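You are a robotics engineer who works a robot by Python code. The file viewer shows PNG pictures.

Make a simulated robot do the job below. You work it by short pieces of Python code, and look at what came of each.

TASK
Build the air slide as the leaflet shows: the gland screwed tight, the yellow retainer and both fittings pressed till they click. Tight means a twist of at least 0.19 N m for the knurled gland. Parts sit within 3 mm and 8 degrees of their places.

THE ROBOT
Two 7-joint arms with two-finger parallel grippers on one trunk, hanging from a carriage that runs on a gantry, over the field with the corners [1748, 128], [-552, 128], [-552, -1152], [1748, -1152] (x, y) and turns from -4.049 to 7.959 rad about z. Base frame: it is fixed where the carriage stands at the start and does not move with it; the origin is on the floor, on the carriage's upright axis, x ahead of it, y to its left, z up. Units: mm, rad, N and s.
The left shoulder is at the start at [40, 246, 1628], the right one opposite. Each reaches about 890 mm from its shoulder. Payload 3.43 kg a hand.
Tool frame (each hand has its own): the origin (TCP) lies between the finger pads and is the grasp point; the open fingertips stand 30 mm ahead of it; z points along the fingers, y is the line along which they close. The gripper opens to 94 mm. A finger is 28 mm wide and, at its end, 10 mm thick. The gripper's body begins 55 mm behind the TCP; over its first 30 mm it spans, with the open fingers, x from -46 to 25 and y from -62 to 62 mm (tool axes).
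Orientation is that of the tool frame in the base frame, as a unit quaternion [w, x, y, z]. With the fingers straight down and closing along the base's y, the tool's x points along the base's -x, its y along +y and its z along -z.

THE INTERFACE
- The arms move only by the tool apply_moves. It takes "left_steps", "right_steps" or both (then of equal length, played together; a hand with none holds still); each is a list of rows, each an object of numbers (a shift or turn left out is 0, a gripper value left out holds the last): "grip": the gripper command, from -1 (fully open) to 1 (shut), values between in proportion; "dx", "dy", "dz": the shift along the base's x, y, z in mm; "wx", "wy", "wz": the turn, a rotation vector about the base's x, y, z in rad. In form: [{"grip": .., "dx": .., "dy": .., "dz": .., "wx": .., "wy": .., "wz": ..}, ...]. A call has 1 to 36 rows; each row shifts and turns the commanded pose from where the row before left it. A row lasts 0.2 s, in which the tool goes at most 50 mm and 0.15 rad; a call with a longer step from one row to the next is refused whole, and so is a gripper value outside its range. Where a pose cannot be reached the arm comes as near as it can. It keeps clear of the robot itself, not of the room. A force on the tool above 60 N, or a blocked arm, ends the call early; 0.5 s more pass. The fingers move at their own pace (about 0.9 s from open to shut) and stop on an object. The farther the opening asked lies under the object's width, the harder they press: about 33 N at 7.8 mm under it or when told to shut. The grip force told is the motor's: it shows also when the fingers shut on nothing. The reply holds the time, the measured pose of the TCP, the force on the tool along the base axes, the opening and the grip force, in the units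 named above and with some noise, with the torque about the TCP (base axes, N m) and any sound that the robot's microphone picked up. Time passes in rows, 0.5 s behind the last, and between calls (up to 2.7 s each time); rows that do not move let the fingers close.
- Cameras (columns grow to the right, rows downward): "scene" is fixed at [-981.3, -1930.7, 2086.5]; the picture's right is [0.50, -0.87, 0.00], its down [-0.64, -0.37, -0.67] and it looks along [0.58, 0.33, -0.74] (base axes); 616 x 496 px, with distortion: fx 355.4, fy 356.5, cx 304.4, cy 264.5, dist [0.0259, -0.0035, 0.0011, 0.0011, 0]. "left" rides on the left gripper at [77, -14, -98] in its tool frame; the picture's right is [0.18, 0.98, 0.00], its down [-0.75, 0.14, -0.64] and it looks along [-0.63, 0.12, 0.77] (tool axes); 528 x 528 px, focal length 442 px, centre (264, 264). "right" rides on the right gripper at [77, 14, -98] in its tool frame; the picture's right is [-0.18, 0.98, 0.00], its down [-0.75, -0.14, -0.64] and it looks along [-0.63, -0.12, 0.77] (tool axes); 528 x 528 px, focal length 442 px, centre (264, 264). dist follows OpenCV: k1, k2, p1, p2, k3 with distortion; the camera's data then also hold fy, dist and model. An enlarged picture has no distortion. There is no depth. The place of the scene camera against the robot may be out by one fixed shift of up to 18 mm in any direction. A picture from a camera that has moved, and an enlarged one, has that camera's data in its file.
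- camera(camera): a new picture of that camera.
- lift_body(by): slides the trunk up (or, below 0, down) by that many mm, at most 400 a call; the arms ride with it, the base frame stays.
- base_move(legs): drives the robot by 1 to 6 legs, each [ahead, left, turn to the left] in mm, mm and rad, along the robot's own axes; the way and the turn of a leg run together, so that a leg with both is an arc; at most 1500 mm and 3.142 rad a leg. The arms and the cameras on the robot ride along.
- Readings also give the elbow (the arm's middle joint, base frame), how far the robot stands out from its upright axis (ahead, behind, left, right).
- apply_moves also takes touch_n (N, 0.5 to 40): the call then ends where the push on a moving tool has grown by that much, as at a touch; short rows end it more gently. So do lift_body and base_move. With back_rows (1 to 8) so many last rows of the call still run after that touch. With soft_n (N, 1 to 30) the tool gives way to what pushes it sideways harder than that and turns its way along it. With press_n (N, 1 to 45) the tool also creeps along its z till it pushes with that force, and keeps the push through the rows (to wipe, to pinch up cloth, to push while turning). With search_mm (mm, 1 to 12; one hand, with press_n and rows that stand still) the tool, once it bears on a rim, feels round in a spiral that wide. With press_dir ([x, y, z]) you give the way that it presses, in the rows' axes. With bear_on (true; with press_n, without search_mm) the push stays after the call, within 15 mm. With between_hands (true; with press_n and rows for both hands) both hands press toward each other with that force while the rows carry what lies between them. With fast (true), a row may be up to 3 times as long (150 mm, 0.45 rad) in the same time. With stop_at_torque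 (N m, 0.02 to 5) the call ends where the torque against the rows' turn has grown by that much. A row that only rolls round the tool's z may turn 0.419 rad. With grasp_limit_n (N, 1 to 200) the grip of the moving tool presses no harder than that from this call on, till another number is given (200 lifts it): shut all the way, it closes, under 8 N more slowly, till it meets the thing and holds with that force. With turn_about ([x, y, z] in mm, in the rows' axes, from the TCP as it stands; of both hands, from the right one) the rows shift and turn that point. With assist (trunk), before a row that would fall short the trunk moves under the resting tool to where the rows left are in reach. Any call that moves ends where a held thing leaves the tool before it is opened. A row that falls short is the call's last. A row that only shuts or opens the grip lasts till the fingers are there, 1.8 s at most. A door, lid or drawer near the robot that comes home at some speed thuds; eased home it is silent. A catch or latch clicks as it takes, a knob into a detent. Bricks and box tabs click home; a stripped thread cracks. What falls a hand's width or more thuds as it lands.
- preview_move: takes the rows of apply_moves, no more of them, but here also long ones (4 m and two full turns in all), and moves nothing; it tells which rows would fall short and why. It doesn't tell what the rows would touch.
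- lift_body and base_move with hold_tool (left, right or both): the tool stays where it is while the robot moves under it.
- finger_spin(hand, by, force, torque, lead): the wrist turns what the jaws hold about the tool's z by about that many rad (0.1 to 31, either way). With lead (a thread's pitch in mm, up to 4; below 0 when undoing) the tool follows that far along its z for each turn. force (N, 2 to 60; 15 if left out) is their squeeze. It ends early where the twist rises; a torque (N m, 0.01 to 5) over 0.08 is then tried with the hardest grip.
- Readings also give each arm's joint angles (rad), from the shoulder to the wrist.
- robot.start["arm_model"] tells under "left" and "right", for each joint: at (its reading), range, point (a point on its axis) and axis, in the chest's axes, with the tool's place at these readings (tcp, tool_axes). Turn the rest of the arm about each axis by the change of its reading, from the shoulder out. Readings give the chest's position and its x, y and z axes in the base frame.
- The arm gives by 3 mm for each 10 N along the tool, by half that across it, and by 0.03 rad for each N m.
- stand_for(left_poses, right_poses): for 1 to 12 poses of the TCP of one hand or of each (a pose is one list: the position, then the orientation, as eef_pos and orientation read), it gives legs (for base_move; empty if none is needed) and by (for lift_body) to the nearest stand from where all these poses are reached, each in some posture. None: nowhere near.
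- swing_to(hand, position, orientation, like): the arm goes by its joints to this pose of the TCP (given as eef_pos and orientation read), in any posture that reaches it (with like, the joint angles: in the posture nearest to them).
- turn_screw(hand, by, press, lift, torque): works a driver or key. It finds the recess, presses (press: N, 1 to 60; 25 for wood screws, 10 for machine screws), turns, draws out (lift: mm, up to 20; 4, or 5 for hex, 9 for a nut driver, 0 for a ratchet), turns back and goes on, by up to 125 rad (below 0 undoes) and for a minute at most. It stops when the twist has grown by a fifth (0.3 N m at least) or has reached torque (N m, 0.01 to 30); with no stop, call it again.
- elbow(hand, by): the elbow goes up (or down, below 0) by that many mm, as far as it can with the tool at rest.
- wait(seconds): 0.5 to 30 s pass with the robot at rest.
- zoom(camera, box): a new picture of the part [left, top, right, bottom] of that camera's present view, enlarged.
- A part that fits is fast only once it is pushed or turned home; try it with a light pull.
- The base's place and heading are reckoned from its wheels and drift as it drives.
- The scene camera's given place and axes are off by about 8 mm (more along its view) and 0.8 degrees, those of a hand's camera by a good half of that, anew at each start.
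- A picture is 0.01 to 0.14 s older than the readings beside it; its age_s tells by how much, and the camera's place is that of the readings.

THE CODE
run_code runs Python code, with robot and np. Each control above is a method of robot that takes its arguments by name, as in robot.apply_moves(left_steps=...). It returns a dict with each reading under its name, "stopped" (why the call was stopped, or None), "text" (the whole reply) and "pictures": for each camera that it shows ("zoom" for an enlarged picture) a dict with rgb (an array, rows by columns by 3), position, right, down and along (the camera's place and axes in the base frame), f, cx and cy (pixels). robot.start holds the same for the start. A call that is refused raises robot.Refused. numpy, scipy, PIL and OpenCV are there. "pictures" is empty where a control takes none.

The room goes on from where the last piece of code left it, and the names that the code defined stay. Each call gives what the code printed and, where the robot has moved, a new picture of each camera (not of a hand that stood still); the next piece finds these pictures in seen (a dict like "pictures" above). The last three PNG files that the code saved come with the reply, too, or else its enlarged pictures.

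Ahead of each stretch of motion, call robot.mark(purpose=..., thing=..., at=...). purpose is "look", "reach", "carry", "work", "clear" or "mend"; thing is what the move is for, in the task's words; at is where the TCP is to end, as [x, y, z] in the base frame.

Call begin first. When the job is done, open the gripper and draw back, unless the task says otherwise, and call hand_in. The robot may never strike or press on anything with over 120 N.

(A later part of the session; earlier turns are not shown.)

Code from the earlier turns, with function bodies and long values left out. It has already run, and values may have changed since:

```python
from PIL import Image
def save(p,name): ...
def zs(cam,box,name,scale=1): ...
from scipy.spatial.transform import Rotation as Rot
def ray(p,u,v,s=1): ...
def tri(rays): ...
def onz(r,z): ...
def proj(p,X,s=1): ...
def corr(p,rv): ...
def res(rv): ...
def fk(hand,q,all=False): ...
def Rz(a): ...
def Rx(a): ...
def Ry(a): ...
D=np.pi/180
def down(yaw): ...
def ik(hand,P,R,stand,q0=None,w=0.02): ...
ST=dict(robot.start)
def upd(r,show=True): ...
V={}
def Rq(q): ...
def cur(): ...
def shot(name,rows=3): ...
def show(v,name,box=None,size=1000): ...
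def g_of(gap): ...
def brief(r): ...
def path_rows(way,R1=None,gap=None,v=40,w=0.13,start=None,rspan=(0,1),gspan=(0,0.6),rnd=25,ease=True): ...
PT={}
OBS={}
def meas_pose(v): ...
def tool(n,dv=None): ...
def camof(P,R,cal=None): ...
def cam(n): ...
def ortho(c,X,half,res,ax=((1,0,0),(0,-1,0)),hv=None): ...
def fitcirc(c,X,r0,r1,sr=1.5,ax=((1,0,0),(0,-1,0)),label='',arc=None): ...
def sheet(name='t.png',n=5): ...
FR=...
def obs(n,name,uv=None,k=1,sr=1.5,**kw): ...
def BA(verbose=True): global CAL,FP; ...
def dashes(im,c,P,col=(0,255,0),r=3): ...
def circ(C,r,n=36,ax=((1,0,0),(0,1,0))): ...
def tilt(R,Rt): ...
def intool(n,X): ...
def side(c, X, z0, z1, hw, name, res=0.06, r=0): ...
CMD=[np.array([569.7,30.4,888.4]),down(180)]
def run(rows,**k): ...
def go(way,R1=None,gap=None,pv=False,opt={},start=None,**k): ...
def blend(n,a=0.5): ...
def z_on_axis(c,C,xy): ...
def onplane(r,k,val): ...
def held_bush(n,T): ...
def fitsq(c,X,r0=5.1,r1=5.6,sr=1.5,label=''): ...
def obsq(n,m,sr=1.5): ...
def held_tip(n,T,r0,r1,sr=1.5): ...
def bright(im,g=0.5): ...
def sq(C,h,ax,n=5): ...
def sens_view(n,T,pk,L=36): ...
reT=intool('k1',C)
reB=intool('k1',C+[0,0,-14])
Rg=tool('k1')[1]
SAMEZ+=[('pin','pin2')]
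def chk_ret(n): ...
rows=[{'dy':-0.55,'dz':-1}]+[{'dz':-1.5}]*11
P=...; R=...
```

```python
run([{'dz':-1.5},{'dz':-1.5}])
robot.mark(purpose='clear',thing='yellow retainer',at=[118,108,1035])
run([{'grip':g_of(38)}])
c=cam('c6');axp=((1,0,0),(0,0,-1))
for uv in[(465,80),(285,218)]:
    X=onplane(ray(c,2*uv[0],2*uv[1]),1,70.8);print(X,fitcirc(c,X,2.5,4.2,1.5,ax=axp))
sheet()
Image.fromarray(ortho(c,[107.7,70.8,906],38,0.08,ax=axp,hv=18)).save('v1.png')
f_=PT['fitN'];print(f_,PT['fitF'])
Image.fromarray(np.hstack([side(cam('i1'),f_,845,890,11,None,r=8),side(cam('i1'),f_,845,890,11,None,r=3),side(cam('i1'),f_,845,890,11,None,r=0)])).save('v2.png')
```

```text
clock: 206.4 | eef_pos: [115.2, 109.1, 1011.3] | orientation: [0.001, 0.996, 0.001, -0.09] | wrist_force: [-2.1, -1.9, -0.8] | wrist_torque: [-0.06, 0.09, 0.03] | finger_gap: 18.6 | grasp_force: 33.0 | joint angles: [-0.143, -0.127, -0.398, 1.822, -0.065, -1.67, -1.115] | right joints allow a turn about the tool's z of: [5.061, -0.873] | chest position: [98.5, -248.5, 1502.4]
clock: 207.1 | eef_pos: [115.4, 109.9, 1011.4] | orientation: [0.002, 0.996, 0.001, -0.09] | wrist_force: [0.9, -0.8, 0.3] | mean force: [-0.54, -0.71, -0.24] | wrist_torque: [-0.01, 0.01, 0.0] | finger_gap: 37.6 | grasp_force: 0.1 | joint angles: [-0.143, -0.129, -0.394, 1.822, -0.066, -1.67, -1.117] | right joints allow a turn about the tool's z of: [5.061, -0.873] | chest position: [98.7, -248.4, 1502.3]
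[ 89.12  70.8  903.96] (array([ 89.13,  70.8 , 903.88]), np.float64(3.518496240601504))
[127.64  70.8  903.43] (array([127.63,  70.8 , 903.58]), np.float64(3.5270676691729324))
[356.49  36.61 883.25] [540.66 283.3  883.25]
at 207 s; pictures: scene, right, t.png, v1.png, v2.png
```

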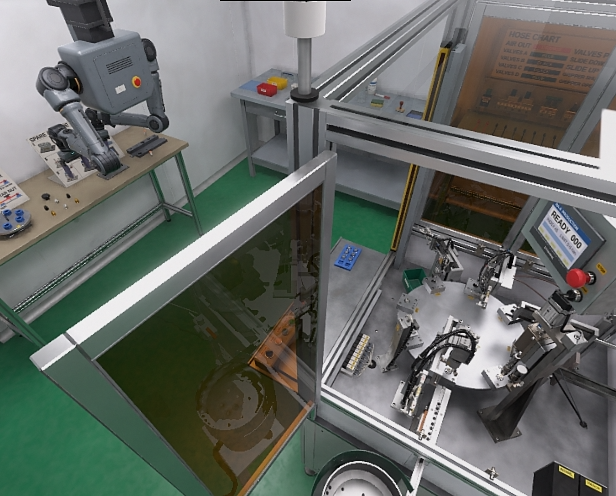

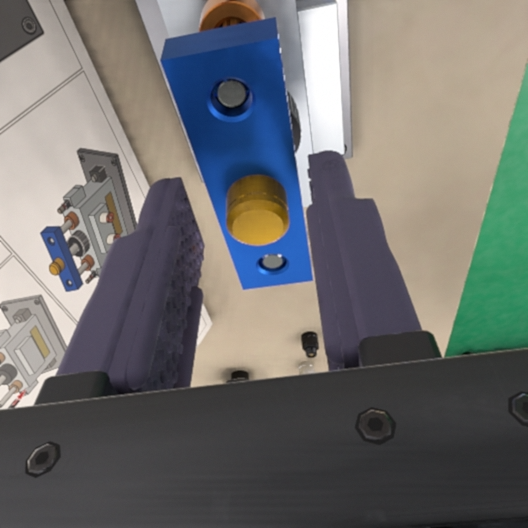

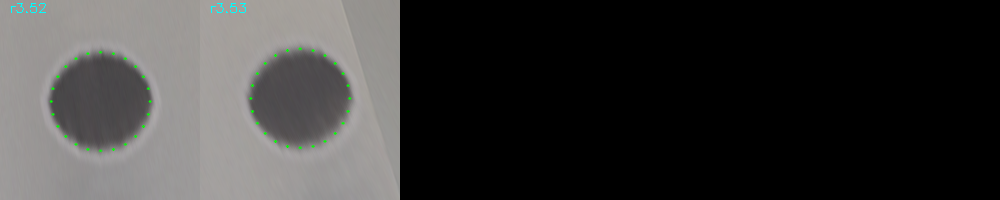

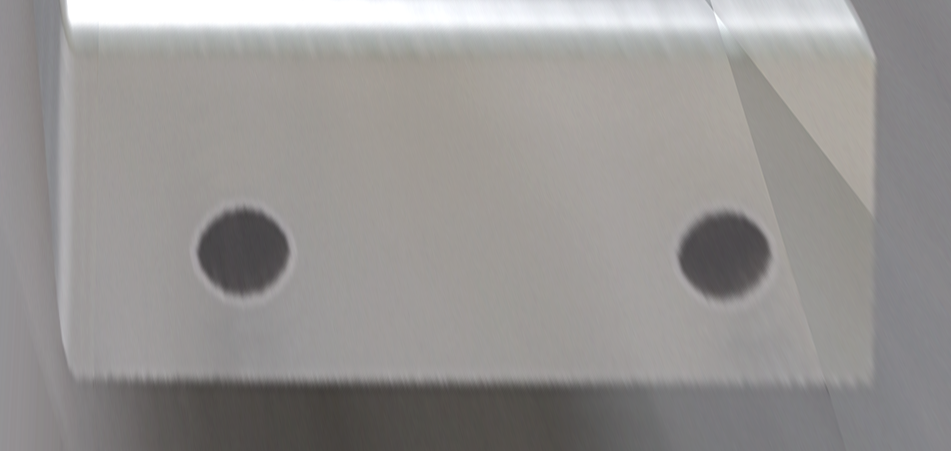

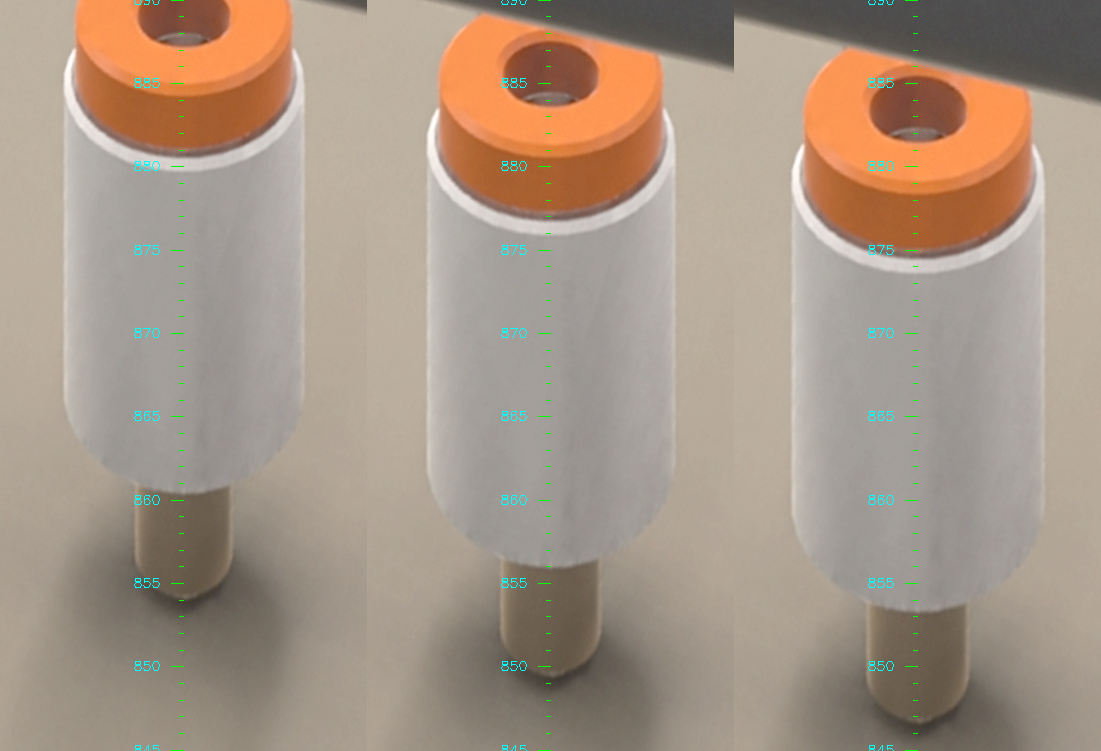

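```python
CMD[:]=cur()
def seq_rows(seq,start=None):
    P,R=CMD if start is None else start;rows=[]
    for P1,R1 in seq:
        rows.append(dict(zip(('dx','dy','dz','wx','wy','wz'),map(float,np.r_[np.array(P1)-P,Rot.from_matrix(R1@R.T).as_rotvec()]))));P,R=np.array(P1,float),R1
    return rows
A_=20*D
def Rpick(psi): return Rz(psi*D)@Rx(-A_)@down(270)
def Rins(phi): return Ry(phi*D)@Rx(90*D-A_)@down(270)
sT=np.array([np.sin(A_),0,np.cos(A_)])
# the fitting's axis runs through tool point (2,0,22); the leading fingertip corner stays 2.5 mm behind the fitting's shoulder
corner=np.array([13.7,0,29.8])@sT;g0=np.array([2,0,22.]);tipT=g0+sT*(corner+12.5-g0@sT);print('tip in tool',tipT,'top',tipT-34*sT)
def tcp_for(tip,R,T=None): return np.array(tip,float)-R@(tipT if T is None else T)
for m,px in(('fitN',88.7),('fitF',126.7)):
  for psi in(-90,-115,-140):
    for phi in(0,12):
        Rp,Ri=Rpick(psi),Rins(phi);G=tcp_for([*PT[m][:2],849.4],Rp);I=tcp_for([px,80.8,905.5],Ri)
        seq=[(CMD[0]+[0,0,25],CMD[1]),(G+[0,0,60],Rp),(G,Rp),(G+[0,0,70],Rp),(I+[0,-70,25],Ri),(I+[0,-25,0],Ri),(I+[0,8,0],Ri)]
        q=ik('right',G,Rp,(98.7,-248.4,1.59,1502.4),np.array(ST['right_joint angles']))[0];q2=ik('right',I,Ri,(98.7,-248.4,1.59,1502.4),np.array([-.2,.1,-1.2,1.4,1.1,-.2,-2.7]))[0]
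        print(m,psi,phi,q,q2,robot.preview_move(right_steps=seq_rows(seq))['text'][:200])
```

```text
tip in tool [10.15  0.   44.39] top [-1.48  0.   12.44]
fitN -90 0 [-0.1  -0.4   0.53  1.68  0.88 -1.57 -3.  ] [-0.2   0.   -1.22  1.12  1.21  0.01 -2.71] right hand would fall short: row 3, 4, 5, 6, 7 (row 3: the arm would meet the robot's body; short by 57.0 mm and 0.0 rad; another posture of the arm reaches the last pose; with assist the robot looks 
fitN -90 12 [-0.1  -0.4   0.53  1.68  0.88 -1.57 -3.  ] [-0.22  0.05 -1.21  1.18  1.13  0.04 -2.52] right hand would fall short: row 3, 4, 5, 6, 7 (row 3: the arm would meet the robot's body; short by 57.0 mm and 0.0 rad; another posture of the arm reaches the last pose; with assist the robot looks 
fitN -115 0 [-0.38  0.12  0.32  1.7  -1.16 -0.95 -0.27] [-0.2   0.   -1.22  1.12  1.21  0.01 -2.71] right hand would fall short: row 2, 3, 4, 5, 6, 7 (row 2: the arm would meet the robot's body; short by 100.0 mm and 0.175 rad; another posture of the arm reaches the last pose; with assist the robot 
fitN -115 12 [-0.38  0.12  0.32  1.7  -1.16 -0.95 -0.27] [-0.22  0.05 -1.21  1.18  1.13  0.04 -2.52] right hand would fall short: row 2, 3, 4, 5, 6, 7 (row 2: the arm would meet the robot's body; short by 100.0 mm and 0.175 rad; another posture of the arm reaches the last pose; with assist the robot 
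fitN -140 0 [-0.47 -0.08  0.39  1.8  -0.81 -1.   -0.29] [-0.2   0.   -1.22  1.12  1.21  0.01 -2.71] right hand would fall short: row 2, 3, 4, 5 (row 2: the arm would meet the robot's body; short by 137.0 mm and 0.454 rad; another posture of the arm reaches the last pose; with assist the robot looks 
fitN -140 12 [-0.47 -0.08  0.39  1.8  -0.81 -1.   -0.29] [-0.22  0.05 -1.21  1.18  1.13  0.04 -2.52] right hand would fall short: row 2, 3, 4, 5 (row 2: the arm would meet the robot's body; short by 137.0 mm and 0.454 rad; another posture of the arm reaches the last pose; with assist the robot looks 
fitF -90 0 [ 0.71  0.32  0.69  0.29 -0.13 -1.25 -2.12] [-0.22  0.11 -1.21  1.23  1.19 -0.01 -2.71] every row is in reach
fitF -90 12 [ 0.71  0.32  0.69  0.29 -0.13 -1.25 -2.12] [-0.23  0.16 -1.19  1.28  1.11  0.03 -2.51] right hand would fall short: row 5 (row 5: the arm would meet the robot's body; short by 402.0 mm and 1.518 rad; another posture of the arm reaches the last pose; with assist the robot looks for a pla
fitF -115 0 [ 0.52  0.22  0.78  0.65 -0.38 -1.26 -1.52] [-0.22  0.11 -1.21  1.23  1.19 -0.01 -2.71] right hand would fall short: row 5 (row 5: the arm would meet the robot's body; short by 425.0 mm and 1.92 rad; another posture of the arm reaches the last pose; with assist the robot looks for a plac
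fitF -115 12 [ 0.52  0.22  0.78  0.65 -0.38 -1.26 -1.52] [-0.23  0.16 -1.19  1.28  1.11  0.03 -2.51] right hand would fall short: row 5 (row 5: the arm would meet the robot's body; short by 439.0 mm and 1.868 rad; another posture of the arm reaches the last pose; with assist the robot looks for a pla
fitF -140 0 [ 0.42  0.11  0.8   0.89 -0.34 -1.2  -1.15] [-0.22  0.11 -1.21  1.23  1.19 -0.01 -2.71] right hand would fall short: row 2, 3, 4, 5, 6, 7 (row 2: the arm would meet the robot's body; short by 175.0 mm and 0.332 rad; another posture of the arm reaches the last pose; with assist the robot 
fitF -140 12 [ 0.42  0.11  0.8   0.89 -0.34 -1.2  -1.15] [-0.23  0.16 -1.19  1.28  1.11  0.03 -2.51] right hand would fall short: row 2, 3, 4, 5, 6, 7 (row 2: the arm would meet the robot's body; short by 175.0 mm and 0.332 rad; another posture of the arm reaches the last pose; with assist the robot
at 207 s; pictures: scene
```

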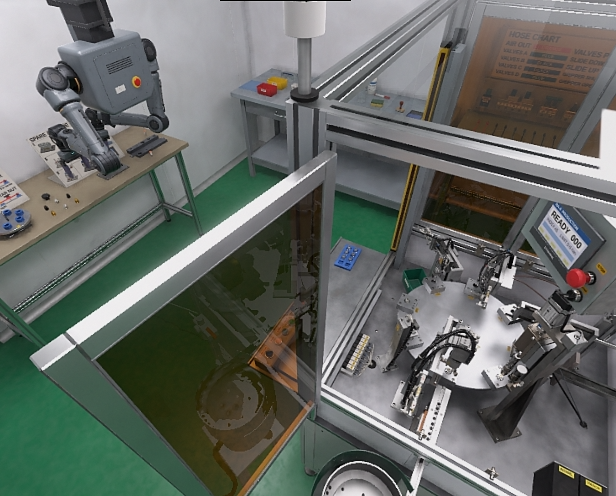

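```python
def setA(a):
    global A_,sT,tipT
    A_=a*D;sT=np.array([np.sin(A_),0,np.cos(A_)]);corner=np.array([13.7,0,29.8])@sT;g0=np.array([2,0,22.]);tipT=g0+sT*(corner+12.5-g0@sT)
STAND=(98.7,-248.4,1.59,1502.4)
for a in(12,18):
  setA(a)
  for psi in(-20,-40,-60,-90):
    Rp=Rpick(psi);G=tcp_for([*PT['fitN'][:2],849.4],Rp);out=[]
    for phi in(0,12):
        Ri=Rins(phi);I=tcp_for([88.7,80.8,905.5],Ri)
        seq=[(CMD[0]+[0,0,25],CMD[1]),(G+[0,0,60],Rp),(G,Rp),(G+[0,0,70],Rp),(I+[0,-70,25],Ri),(I+[0,-25,0],Ri),(I+[0,8,0],Ri)]
        out.append(robot.preview_move(right_steps=seq_rows(seq))['text'][:130].replace('right hand would fall short',''))
    print(a,psi,ik('right',G,Rp,STAND,np.array([-.2,0,.1,1.7,0,-1.7,-2.5]))[0],out)
```

```text
12 -20 [-0.26 -0.12  0.29  1.68 -0.55 -1.62 -2.53] ['every row is in reach', 'every row is in reach']
12 -40 [-0.27 -0.18  0.34  1.71 -0.33 -1.59 -2.46] ['every row is in reach', 'every row is in reach']
12 -60 [-0.28 -0.25  0.38  1.74 -0.15 -1.55 -2.36] [": row 3 (row 3: the arm would meet the robot's body; short by 19.0 mm and 0.0 rad; another posture of t", ": row 3 (row 3: the arm would meet the robot's body; short by 19.0 mm and 0.0 rad; another posture of t"]
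12 -90 [-0.29 -0.36  0.47  1.78 -0.06 -1.46 -2.05] [": row 3, 4, 5, 6, 7 (row 3: the arm would meet the robot's body; short by 48.0 mm and 0.0 rad; another ", ": row 3, 4, 5, 6, 7 (row 3: the arm would meet the robot's body; short by 48.0 mm and 0.0 rad; another "]
18 -20 [-0.19 -0.15  0.35  1.62 -0.52 -1.72 -2.61] ['every row is in reach', 'every row is in reach']
18 -40 [-0.2  -0.22  0.42  1.65 -0.31 -1.69 -2.55] ['every row is in reach', 'every row is in reach']
18 -60 [-0.2  -0.3   0.49  1.69 -0.11 -1.64 -2.5 ] [": row 3, 5, 6, 7 (row 3: the arm would meet the robot's body; short by 27.0 mm and 0.0 rad; another pos", ": row 3, 5, 6, 7 (row 3: the arm would meet the robot's body; short by 27.0 mm and 0.0 rad; another pos"]
18 -90 [-0.12 -0.4   0.5   1.68  0.9  -1.54 -3.  ] [": row 3, 4, 5, 6, 7 (row 3: the arm would meet the robot's body; short by 57.0 mm and 0.0 rad; another ", ": row 3, 4, 5, 6, 7 (row 3: the arm would meet the robot's body; short by 57.0 mm and 0.0 rad; another "]
at 207 s; pictures: scene
```

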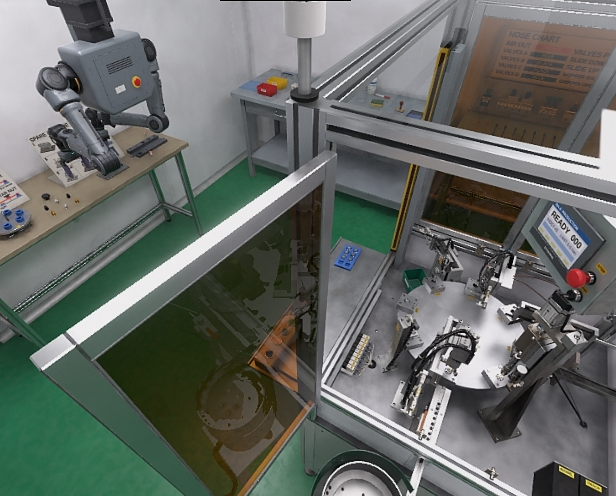

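```python
setA(15);Rp=Rpick(-25);G=tcp_for([*PT['fitN'][:2],849.4],Rp);print(tipT,G)
robot.mark(purpose='reach',thing='first fitting',at=list(G))
go([CMD[0]+[5,0,28],(220,85,1025),G+[-4,2,75],G+[0,0,36]],Rp,gap=32,rnd=18,rspan=(0.15,0.9),gspan=(0.3,1))
shot('l0');show(V['l0'],'v1.png',size=1056);FR['fitN']=FR['fitF']=(883.3,6.6,7.0);obs('l0','fitN',sr=2.5);BA(['fitN','fitF']);blend('l0',0.4);sheet();print(intool('l0',[*PT['fitN'][:2],849.4+36]))
```

```text
[ 7.97  0.   44.28] [358.08  40.02 894.23]
clock: 210.6 | eef_pos: [356.4, 39.2, 928.7] | orientation: [0.067, 0.837, 0.531, -0.109] | wrist_force: [-0.3, 0.0, 0.7] | wrist_torque: [0.01, -0.04, -0.03] | finger_gap: 31.7 | grasp_force: 0.0 | joint angles: [-0.267, -0.164, 0.272, 1.789, -0.218, -1.744, -2.759] | right joints allow a turn about the tool's z of: [2.618, -0.349] | chest position: [98.7, -248.3, 1503.0]
cost 102.2 dof 265 CAL [-2.02  3.17  5.68 -4.31 -0.93 -0.59  1.24] +- [0.25 0.14 0.65 0.6  0.89 0.64 1.22] FP [13.71 47.65 29.7 ]
k0 [ 0.1   0.01 -0.08  0.01 -0.05 -0.  ]
k2 [-0.52 -0.89 -0.02 -0.61 -0.98  0.4 ]
k3 [-0.1   0.3   0.08  0.09  0.02  0.06]
k4 [ 0.06 -0.4  -0.09 -0.1   0.   -0.08]
l0 [ 0.48  0.16 -0.36  0.06 -0.15  0.01]
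fitN [356.18  36.45 883.12] [0.61 0.36 0.96]
fitF [540.76 283.45 883.12] [0.47 0.64 0.97]
l0 tool [356.68  39.33 927.86] minus cmd [-1.4  -0.69 -2.37] [ 6.86  0.51 -3.67]
[ 8.01  0.91 41.79]
at 211 s; pictures: scene, right, v1.png, t.png
```

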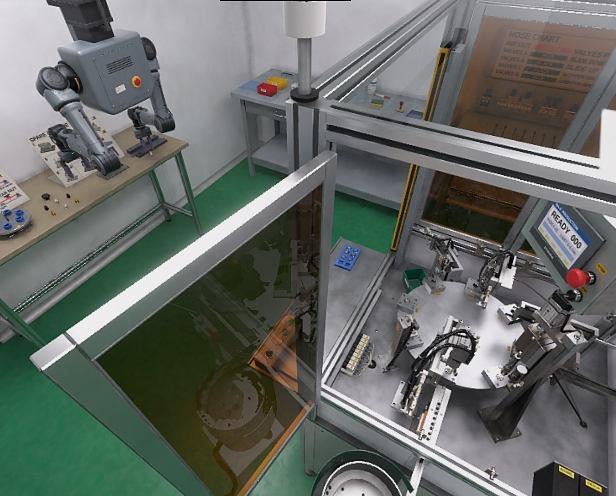

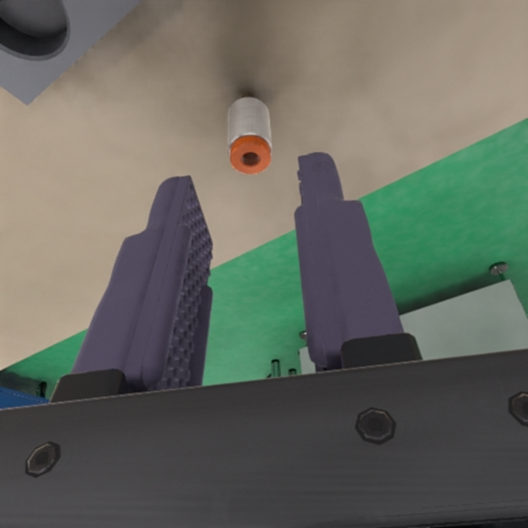

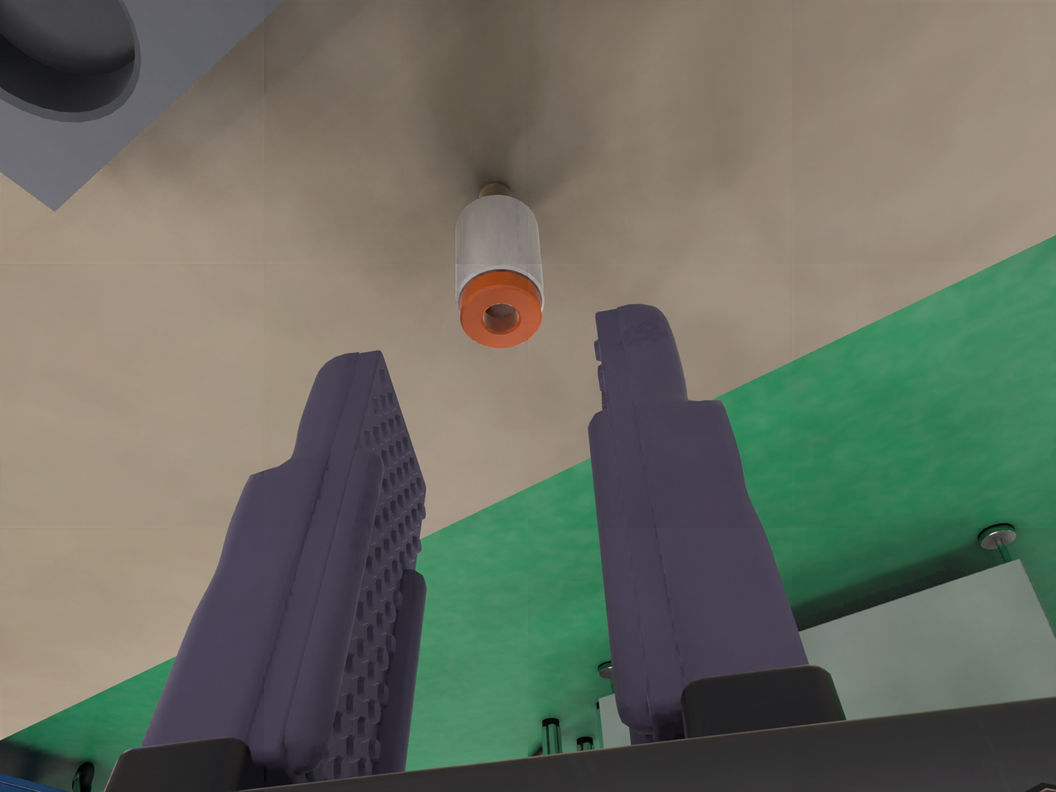

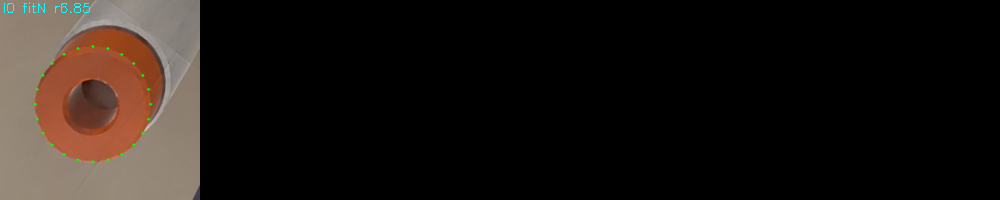

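```python
blend('l0',0.7);G=tcp_for([*PT['fitN'][:2],849.4],Rp)
go([G],Rp,v=12)
shot('l1');obs('l1','fitN',sr=2);BA(['fitN']);blend('l1',0.3);sheet();print(intool('l1',PT['fitN']),intool('l1',[*PT['fitN'][:2],849.4]),tilt(tool('l1')[1],Rp))
```

```text
l0 tool [356.68  39.33 927.86] minus cmd [-0.84 -0.41 -1.42] [ 4.12  0.31 -2.2 ]
clock: 211.7 | eef_pos: [355.9, 39.7, 895.0] | orientation: [0.068, 0.835, 0.535, -0.109] | wrist_force: [-0.3, 0.6, -1.0] | wrist_torque: [0.03, -0.02, -0.03] | finger_gap: 31.7 | grasp_force: 0.1 | joint angles: [-0.251, -0.136, 0.264, 1.676, -0.227, -1.653, -2.744] | right joints allow a turn about the tool's z of: [6.283, -1.047] | chest position: [98.7, -248.3, 1503.0]
cost 103.7 dof 267 CAL [-2.    3.18  5.58 -4.34 -1.01 -0.5   1.24] +- [0.24 0.14 0.65 0.6  0.89 0.64 1.22] FP [13.71 47.66 29.62]
k2 [-0.53 -0.88 -0.02 -0.6  -0.97  0.39]
k3 [-0.11  0.31  0.09  0.09  0.02  0.06]
k4 [ 0.04 -0.39 -0.08 -0.1   0.01 -0.08]
l0 [ 0.46  0.08 -0.29  0.03 -0.14  0.01]
l1 [ 0.37  0.14 -0.39  0.02 -0.03  0.01]
fitN [356.25  36.48 883.41] [0.48 0.33 0.81]
l1 tool [355.88  39.45 893.85] minus cmd [-1.89 -0.41 -0.38] [4.96 0.51 4.77]
[ 0.19  1.61 10.74] [ 8.86  1.69 43.63] [4.96 0.51 4.77]
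at 212 s; pictures: scene, right, t.png
```

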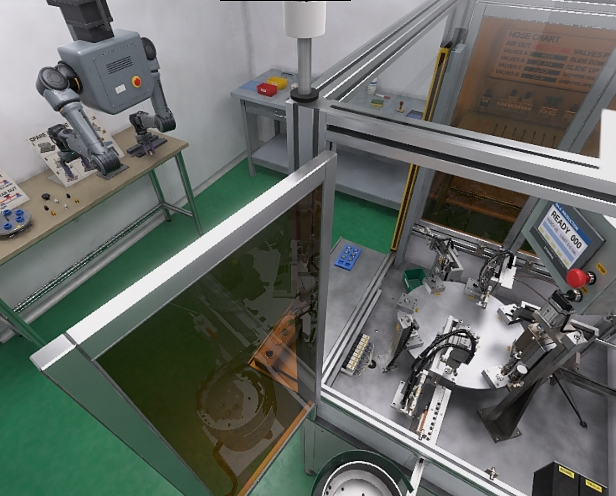

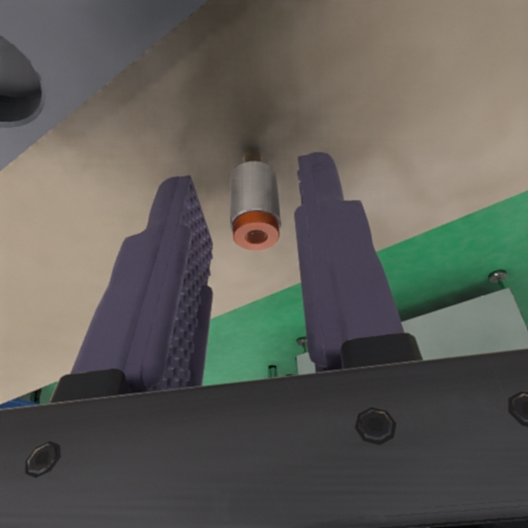

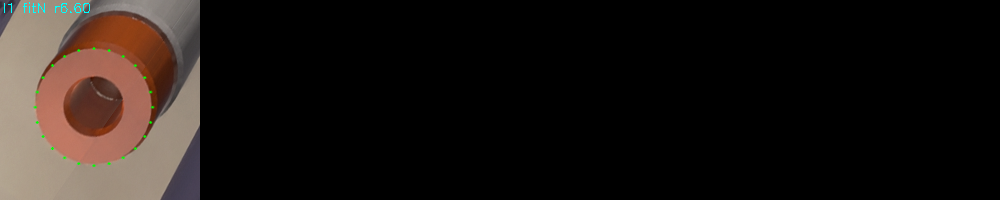

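```python
d=Rp[:,1]*1.5+[0,0,0.6]
run([dict(dx=d[0],dy=d[1],dz=d[2],grip=g_of(23)),{},{'grip':1}])
shot('l2');blend('l2',0.3)
def fit_in_hand(n,top0,s0,name='v1.png'):
    # fitting's outline in the tool frame
    c=camof(np.zeros(3),np.eye(3));c['rgb']=V[n]['rgb'];s0=s0/np.linalg.norm(s0);ey=np.array([0,1.,0]);ex=np.cross(ey,s0);ex/=np.linalg.norm(ex);ax=(ex,np.cross(s0,ex))
    T,r=fitcirc(c,top0,6.4,6.8,2,ax=ax,label='top');B,rb=fitcirc(c,T+s0*23.7,7.35,7.65,1.2,ax=ax,arc=(-75,75),label='body');S,rs=fitcirc(c,T+s0*33.6,2.9,3.1,1.2,ax=ax,arc=(-75,85),label='stem')
    print(n,'top',T,round(r,2),'body end off',B-T-s0*23.7,round(rb,2),'stem end off',S-T-s0*33.6,round(rs,2))
    im=c['rgb'].copy()
    for X,q in((T,r),(B,rb),(S,rs)): dashes(im,c,circ(X,q,20,ax),r=1)
    show(im,name,(780,520,1250,1080),700);return T,B,S
s1_=intool('l1',[*PT['fitN'][:2],849.4])-intool('l1',PT['fitN'])
fit_in_hand('l1',intool('l1',PT['fitN']),s1_)
t2=intool('l2',PT['fitN']);s2_=tool('l2')[1].T@[0,0,-1];print(t2,s2_)
FT=fit_in_hand('l2',t2,s2_);sheet(n=6)
```

```text
clock: 212.5 | eef_pos: [359.6, 38.0, 895.9] | orientation: [0.069, 0.835, 0.535, -0.109] | wrist_force: [-1.1, 0.1, 0.3] | mean force: [-0.22, 0.09, 0.27] | wrist_torque: [0.0, -0.04, -0.03] | finger_gap: 13.5 | grasp_force: 32.6 | joint angles: [-0.251, -0.136, 0.267, 1.677, -0.229, -1.653, -2.747] | right joints allow a turn about the tool's z of: [6.283, -1.047] | chest position: [98.7, -248.4, 1503.0]
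l2 tool [359.28  38.14 895.02] minus cmd [ 0.71 -0.96  0.3 ] [ 3.25 -0.78  3.82]
l1 top [ 0.26  1.54 10.72] 6.44 body end off [-0.02 -0.02  0.01] 7.57 stem end off [ 0.42  0.08 -0.11] 3.05
[ 0.27 -2.04 11.93] [0.25 0.   0.97]
l2 top [-1.32 -0.49 12.35] 6.53 body end off [ 0.57  0.16 -0.15] 7.49 stem end off [ 0.95  0.24 -0.25] 3.07
at 213 s; pictures: scene, right, v1.png, t.png
```

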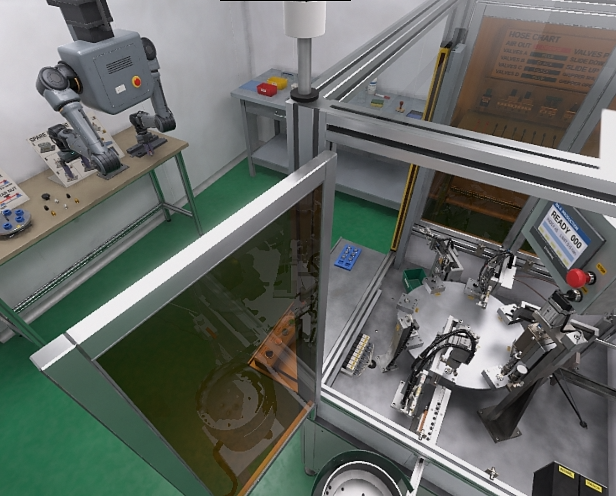

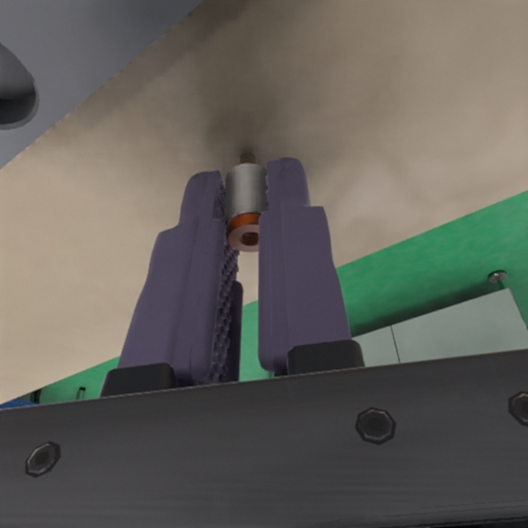

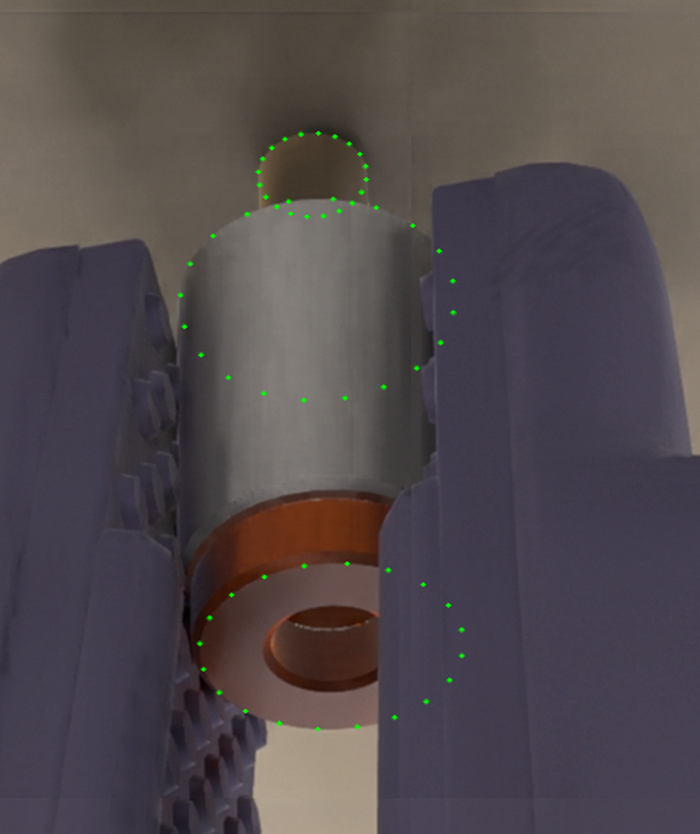

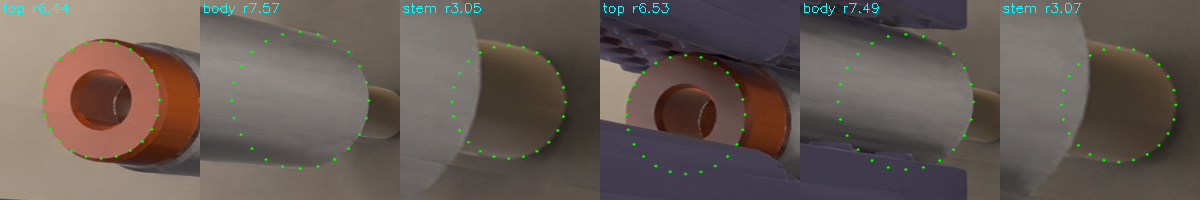

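```python
def hand_model(FT,s0):
    ex=np.cross([0,1.,0],s0);ex/=np.linalg.norm(ex);tip=FT[2]+0.5*s0-0.42*ex
    s=(tip-FT[0])/34.1+(FT[1]-FT[0])/23.7;return tip,s/np.linalg.norm(s)
def Rfit(s,phi):
    R=Rins(phi);w=np.cross(R@s,[0,1.,0]);return Rot.from_rotvec(w).as_matrix()@R
tipH,sH=hand_model(FT,s2_);Ri=Rfit(sH,6);print(tipH,sH,Ri@sH)
I=tcp_for([88.7,54,905.5],Ri,tipH)
robot.mark(purpose='carry',thing='first fitting',at=list(I+[0,27,0]))
way=[CMD[0]+[0,0,55],(200,-25,945),I+[8,-30,8],I]
rows=path_rows(way,Ri,start=tuple(CMD),rspan=(0.1,0.88),rnd=25,v=34)
P,R=CMD
for w in rows:
    P=P+[w['dx'],w['dy'],w['dz']];R=Rot.from_rotvec([w['wx'],w['wy'],w['wz']]).as_matrix()@R
    print((P+R@tipH).round(),'cam',(P+R@[100,14,-80]).round(),'low',round(min((P+R@[-46,y,z])[2] for y in(-62,62) for z in(-55,-120))))
go(way,Ri,rspan=(0.1,0.88),rnd=25,v=34)
shot('l3');show(V['l3'],'v1.png',size=1056)
```

```text
[ 7.89 -0.21 45.18] [0.27 0.01 0.96] [0. 1. 0.]
[357.  35. 858.] cam [421. 139. 956.] low 969
[357.  35. 870.] cam [421. 139. 968.] low 981
[357.  35. 884.] cam [420. 139. 982.] low 995
[351.  37. 898.] cam [ 412.  132. 1006.] low 1004
[336.  35. 904.] cam [ 393.  120. 1021.] low 1004
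[319.  33. 904.] cam [ 372.  106. 1031.] low 997
[300.  30. 905.] cam [ 350.   89. 1041.] low 989
[281.  28. 906.] cam [ 327.   70. 1049.] low 980
[261.  24. 909.] cam [ 304.   50. 1057.] low 971
[241.  21. 912.] cam [ 280.   28. 1062.] low 961
[220.  17. 915.] cam [ 256.    6. 1066.] low 951
[199.  15. 917.] cam [ 232.  -14. 1067.] low 940
[178.  16. 918.] cam [ 209.  -29. 1063.] low 927
[157.  19. 917.] cam [ 187.  -42. 1058.] low 914
[138.  21. 917.] cam [ 167.  -55. 1050.] low 902
[120.  23. 917.] cam [ 148.  -66. 1042.] low 892
[105.  26. 915.] cam [ 132.  -69. 1036.] low 884
[ 95.  35. 911.] cam [ 122.  -60. 1032.] low 880
[ 91.  45. 908.] cam [ 119.  -50. 1028.] low 877
[ 89.  54. 906.] cam [ 116.  -41. 1026.] low 875
clock: 217.0 | eef_pos: [89.5, 6.5, 910.6] | orientation: [-0.455, 0.585, 0.544, 0.394] | wrist_force: [-0.2, 0.9, -0.6] | wrist_torque: [0.04, 0.01, 0.01] | finger_gap: 13.5 | grasp_force: 33.1 | joint angles: [-0.302, -0.024, -1.124, 1.087, 1.162, 0.23, -2.621] | right joints allow a turn about the tool's z of: [1.92, -0.524] | chest position: [98.8, -248.5, 1502.6]
at 217 s; pictures: scene, right, v1.png
```

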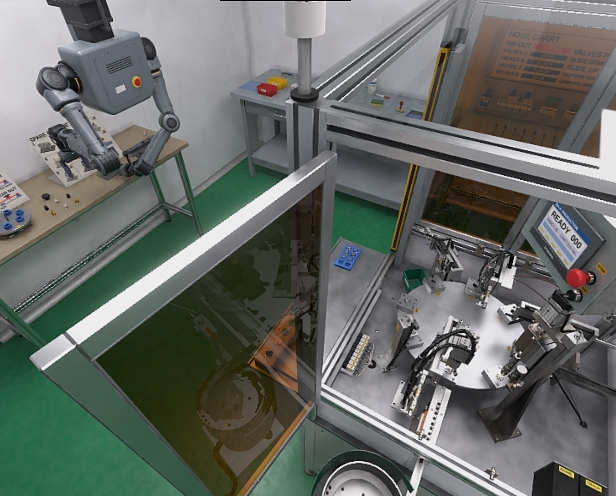

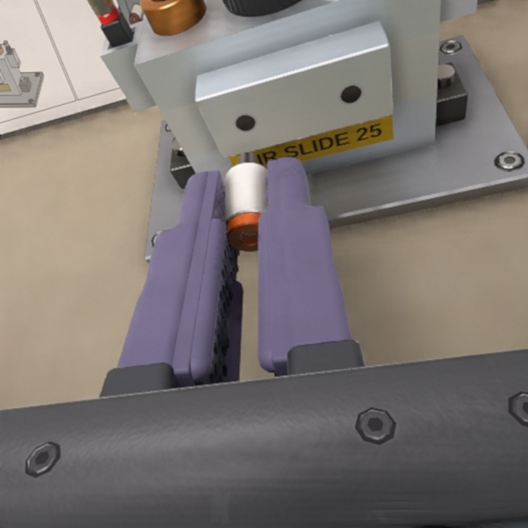

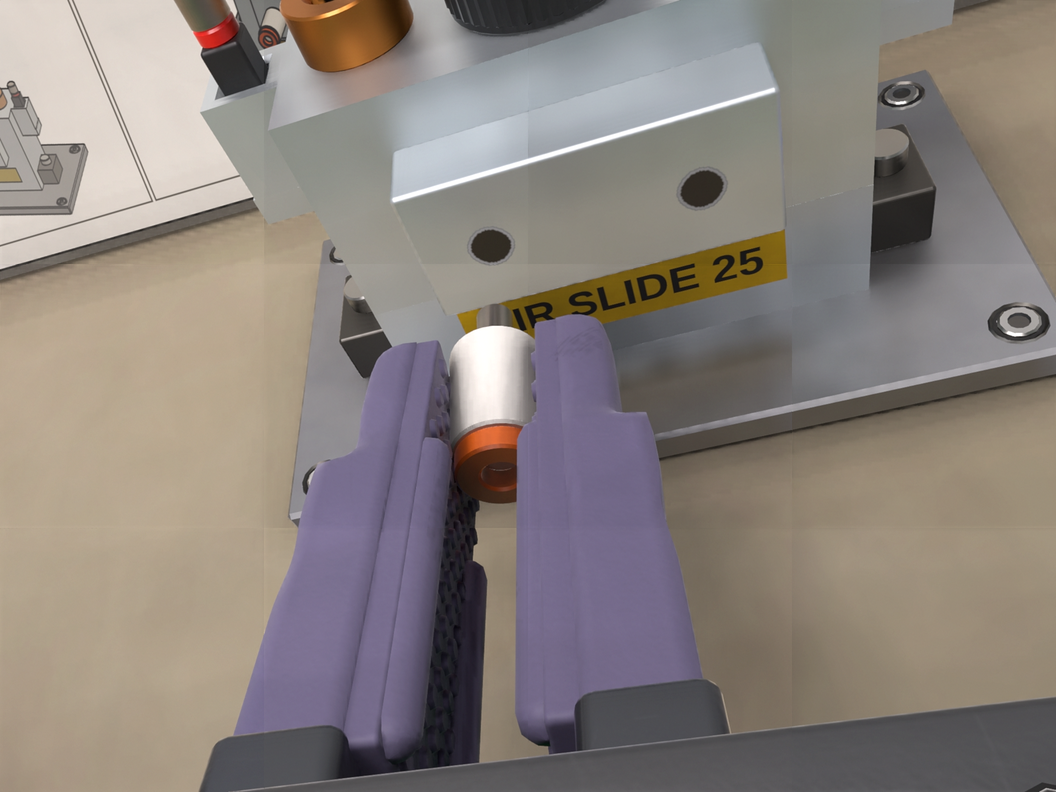

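```python
FR['oL']=FR['oR']=(905,3.3,3.7);PT['oL']=np.array([88.7,70.4,905.2]);PT['oR']=np.array([126.7,70.4,905.2]);SAMEZ+=[('oL','oR')]
def obp(n,m,sr=2.5,**k):
    c=cam(n);C,r=fitcirc(c,PT[m],3.3,3.7,sr,ax=axp,label=n+m,**k);OBS[(n,m)]=proj(c,C);return C,r
for n in('c6','l3'):
    for m in('oL','oR'): print(obp(n,m))
obs('l3','bs2',sr=2);obs('l3','bs1',sr=2)
BA(['oL','oR']);blend('l3',0.4)
FT=fit_in_hand('l3',FT[0],s2_,'v2.png');tipH,sH=hand_model(FT,s2_);sheet()
P,R=tool('l3');print('tip',P+R@tipH,'axis',R@sH*1000)
c=cam('l3');im=c['rgb'].copy();z=PT['BC'][2];x0,y0=PT['BC'][:2]
dashes(im,c,[[x,y0-22,z] for x in np.linspace(x0-52,x0+52,14)]+[[x0-52,y,z] for y in np.linspace(y0-22,y0-8,4)]+[[x0-68,y0-8,z]]+[[x0+s*33,y0-37,zz] for s in(-1,1) for zz in np.linspace(z-10,z-38,5)]+[[x0+52,y0-22,zz] for zz in(860,880,900,920)],r=2)
show(im,'v1.png',(380,0,1800,720),1200)
```

```text
(array([ 88.74,  70.4 , 906.41]), np.float64(3.4612781954887217))
(array([126.66,  70.4 , 906.1 ]), np.float64(3.468421052631579))
(array([ 88.89,  70.4 , 905.35]), np.float64(3.5105263157894737))
(array([126.9 ,  70.4 , 905.31]), np.float64(3.524436090225564))
cost 105.2 dof 276 CAL [-1.98  3.21  5.83 -4.25 -1.14 -0.39  1.18] +- [0.24 0.13 0.45 0.58 0.84 0.61 1.22] FP [13.72 47.66 29.86]
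  big d2 BL [ 2.03 -1.52]
k3 [-0.08  0.31  0.08  0.09  0.02  0.06]
k4 [ 0.07 -0.39 -0.09 -0.1   0.   -0.08]
l0 [ 0.48  0.09 -0.3   0.03 -0.15  0.01]
l1 [ 0.38  0.14 -0.4   0.02 -0.03  0.01]
l3 [-0.11  0.2  -0.05  0.    0.64  0.07]
oL [ 88.85  70.5  905.5 ] [0.18 0.18 0.43]
oR [126.78  70.44 905.49] [0.18 0.17 0.42]
l3 tool [ 89.82   6.97 909.47] minus cmd [ 0.04 -1.42 -0.74] [-4.02 -0.04 -0.85]
l3 top [-0.83 -0.42 12.22] 6.46 body end off [ 0.44  0.14 -0.12] 7.51 stem end off [ 0.74  0.24 -0.2 ] 3.1
tip [ 88.88  52.57 904.86] axis [ -0.12 999.95  -9.83]
at 217 s; pictures: v2.png, t.png, v1.png
```

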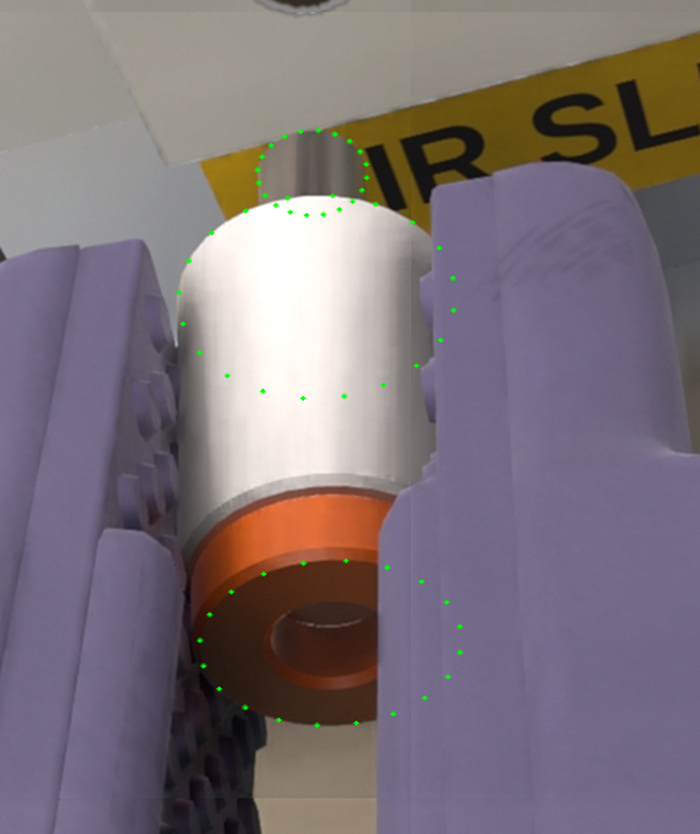

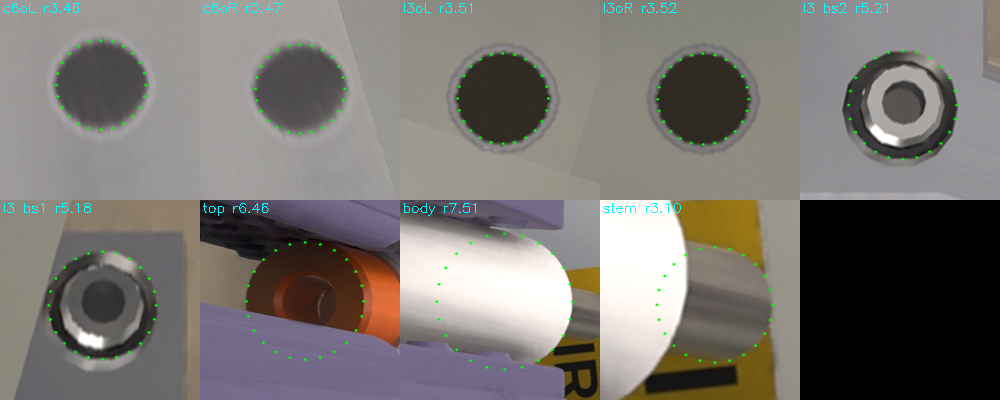

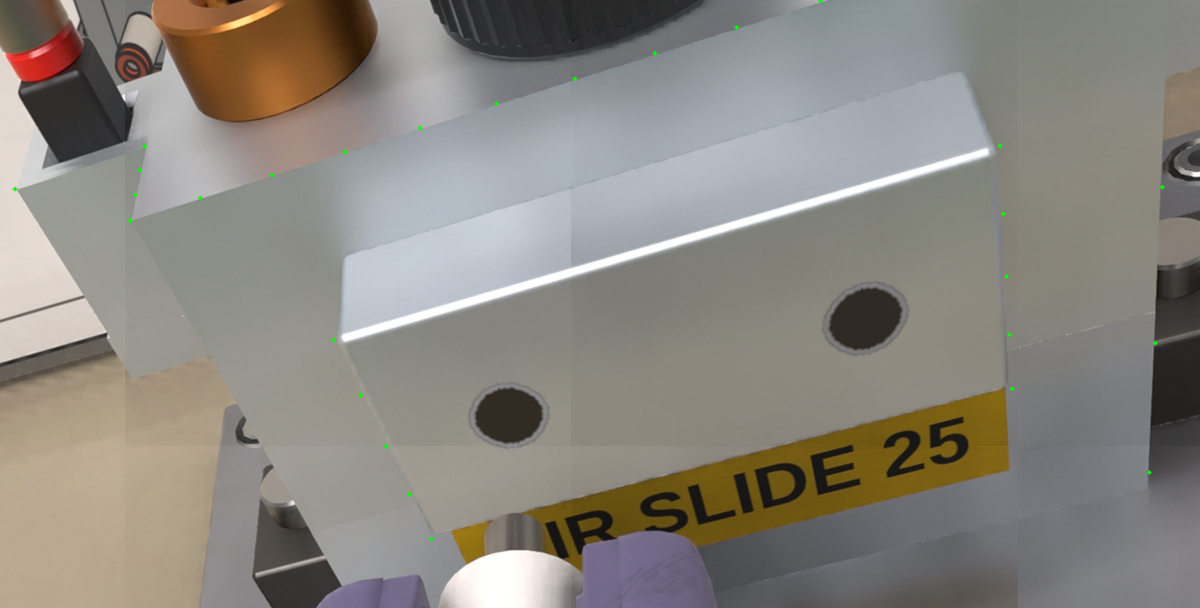

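```python
for k_ in[('l3','bs1'),('l3','bs2')]: OBS.pop(k_)
run([{'dy':5,'dz':0.3,'wx':0.007},{'dy':5},{'dy':3.5}])
def chk_fit(n,ms=('oR',),arcm=None):
    shot(n)
    for m in ms: obp(n,m)
    if arcm: obp(n,arcm,arc=(-20,200))
    BA(False);blend(n,0.3);F=fit_in_hand(n,FT[0],s2_,'v2.png');t,s=hand_model(F,s2_);sheet();P,R=tool(n);print('tip',P+R@t,'axis',R@s*1000,'tip if unmoved',P+R@tipH,'ports',PT['oL'],PT['oR'])
chk_fit('l4',arcm='oL')
```

```text
clock: 217.9 | eef_pos: [89.6, 21.3, 911.5] | orientation: [-0.455, 0.585, 0.544, 0.394] | wrist_force: [0.8, -0.2, -0.3] | wrist_torque: [0.03, -0.01, -0.02] | finger_gap: 13.5 | grasp_force: 32.7 | joint angles: [-0.279, -0.021, -1.117, 1.096, 1.147, 0.209, -2.628] | right joints allow a turn about the tool's z of: [1.745, -0.524] | chest position: [98.7, -248.3, 1502.6]
cost 106.4 dof 276 CAL [-2.01  3.18  5.57 -4.38 -0.99 -0.49  1.25] +- [0.24 0.13 0.53 0.59 0.89 0.63 1.22] FP [13.71 47.66 29.6 ]
l4 tool [ 89.83  21.27 911.32] minus cmd [ 0.03 -0.05  1.11] [-8.51 -1.38 -1.19]
l4 top [-1.07 -0.47 12.28] 6.47 body end off [ 0.57  0.12 -0.15] 7.45 stem end off [ 0.96  0.26 -0.25] 3.01
tip [ 88.9   66.88 906.73] axis [   1.21 1000.     -2.92] tip if unmoved [ 88.92  66.88 906.75] ports [ 88.83  70.48 905.77] [126.81  70.45 905.78]
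at 218 s; pictures: scene, right, v2.png, t.png
```

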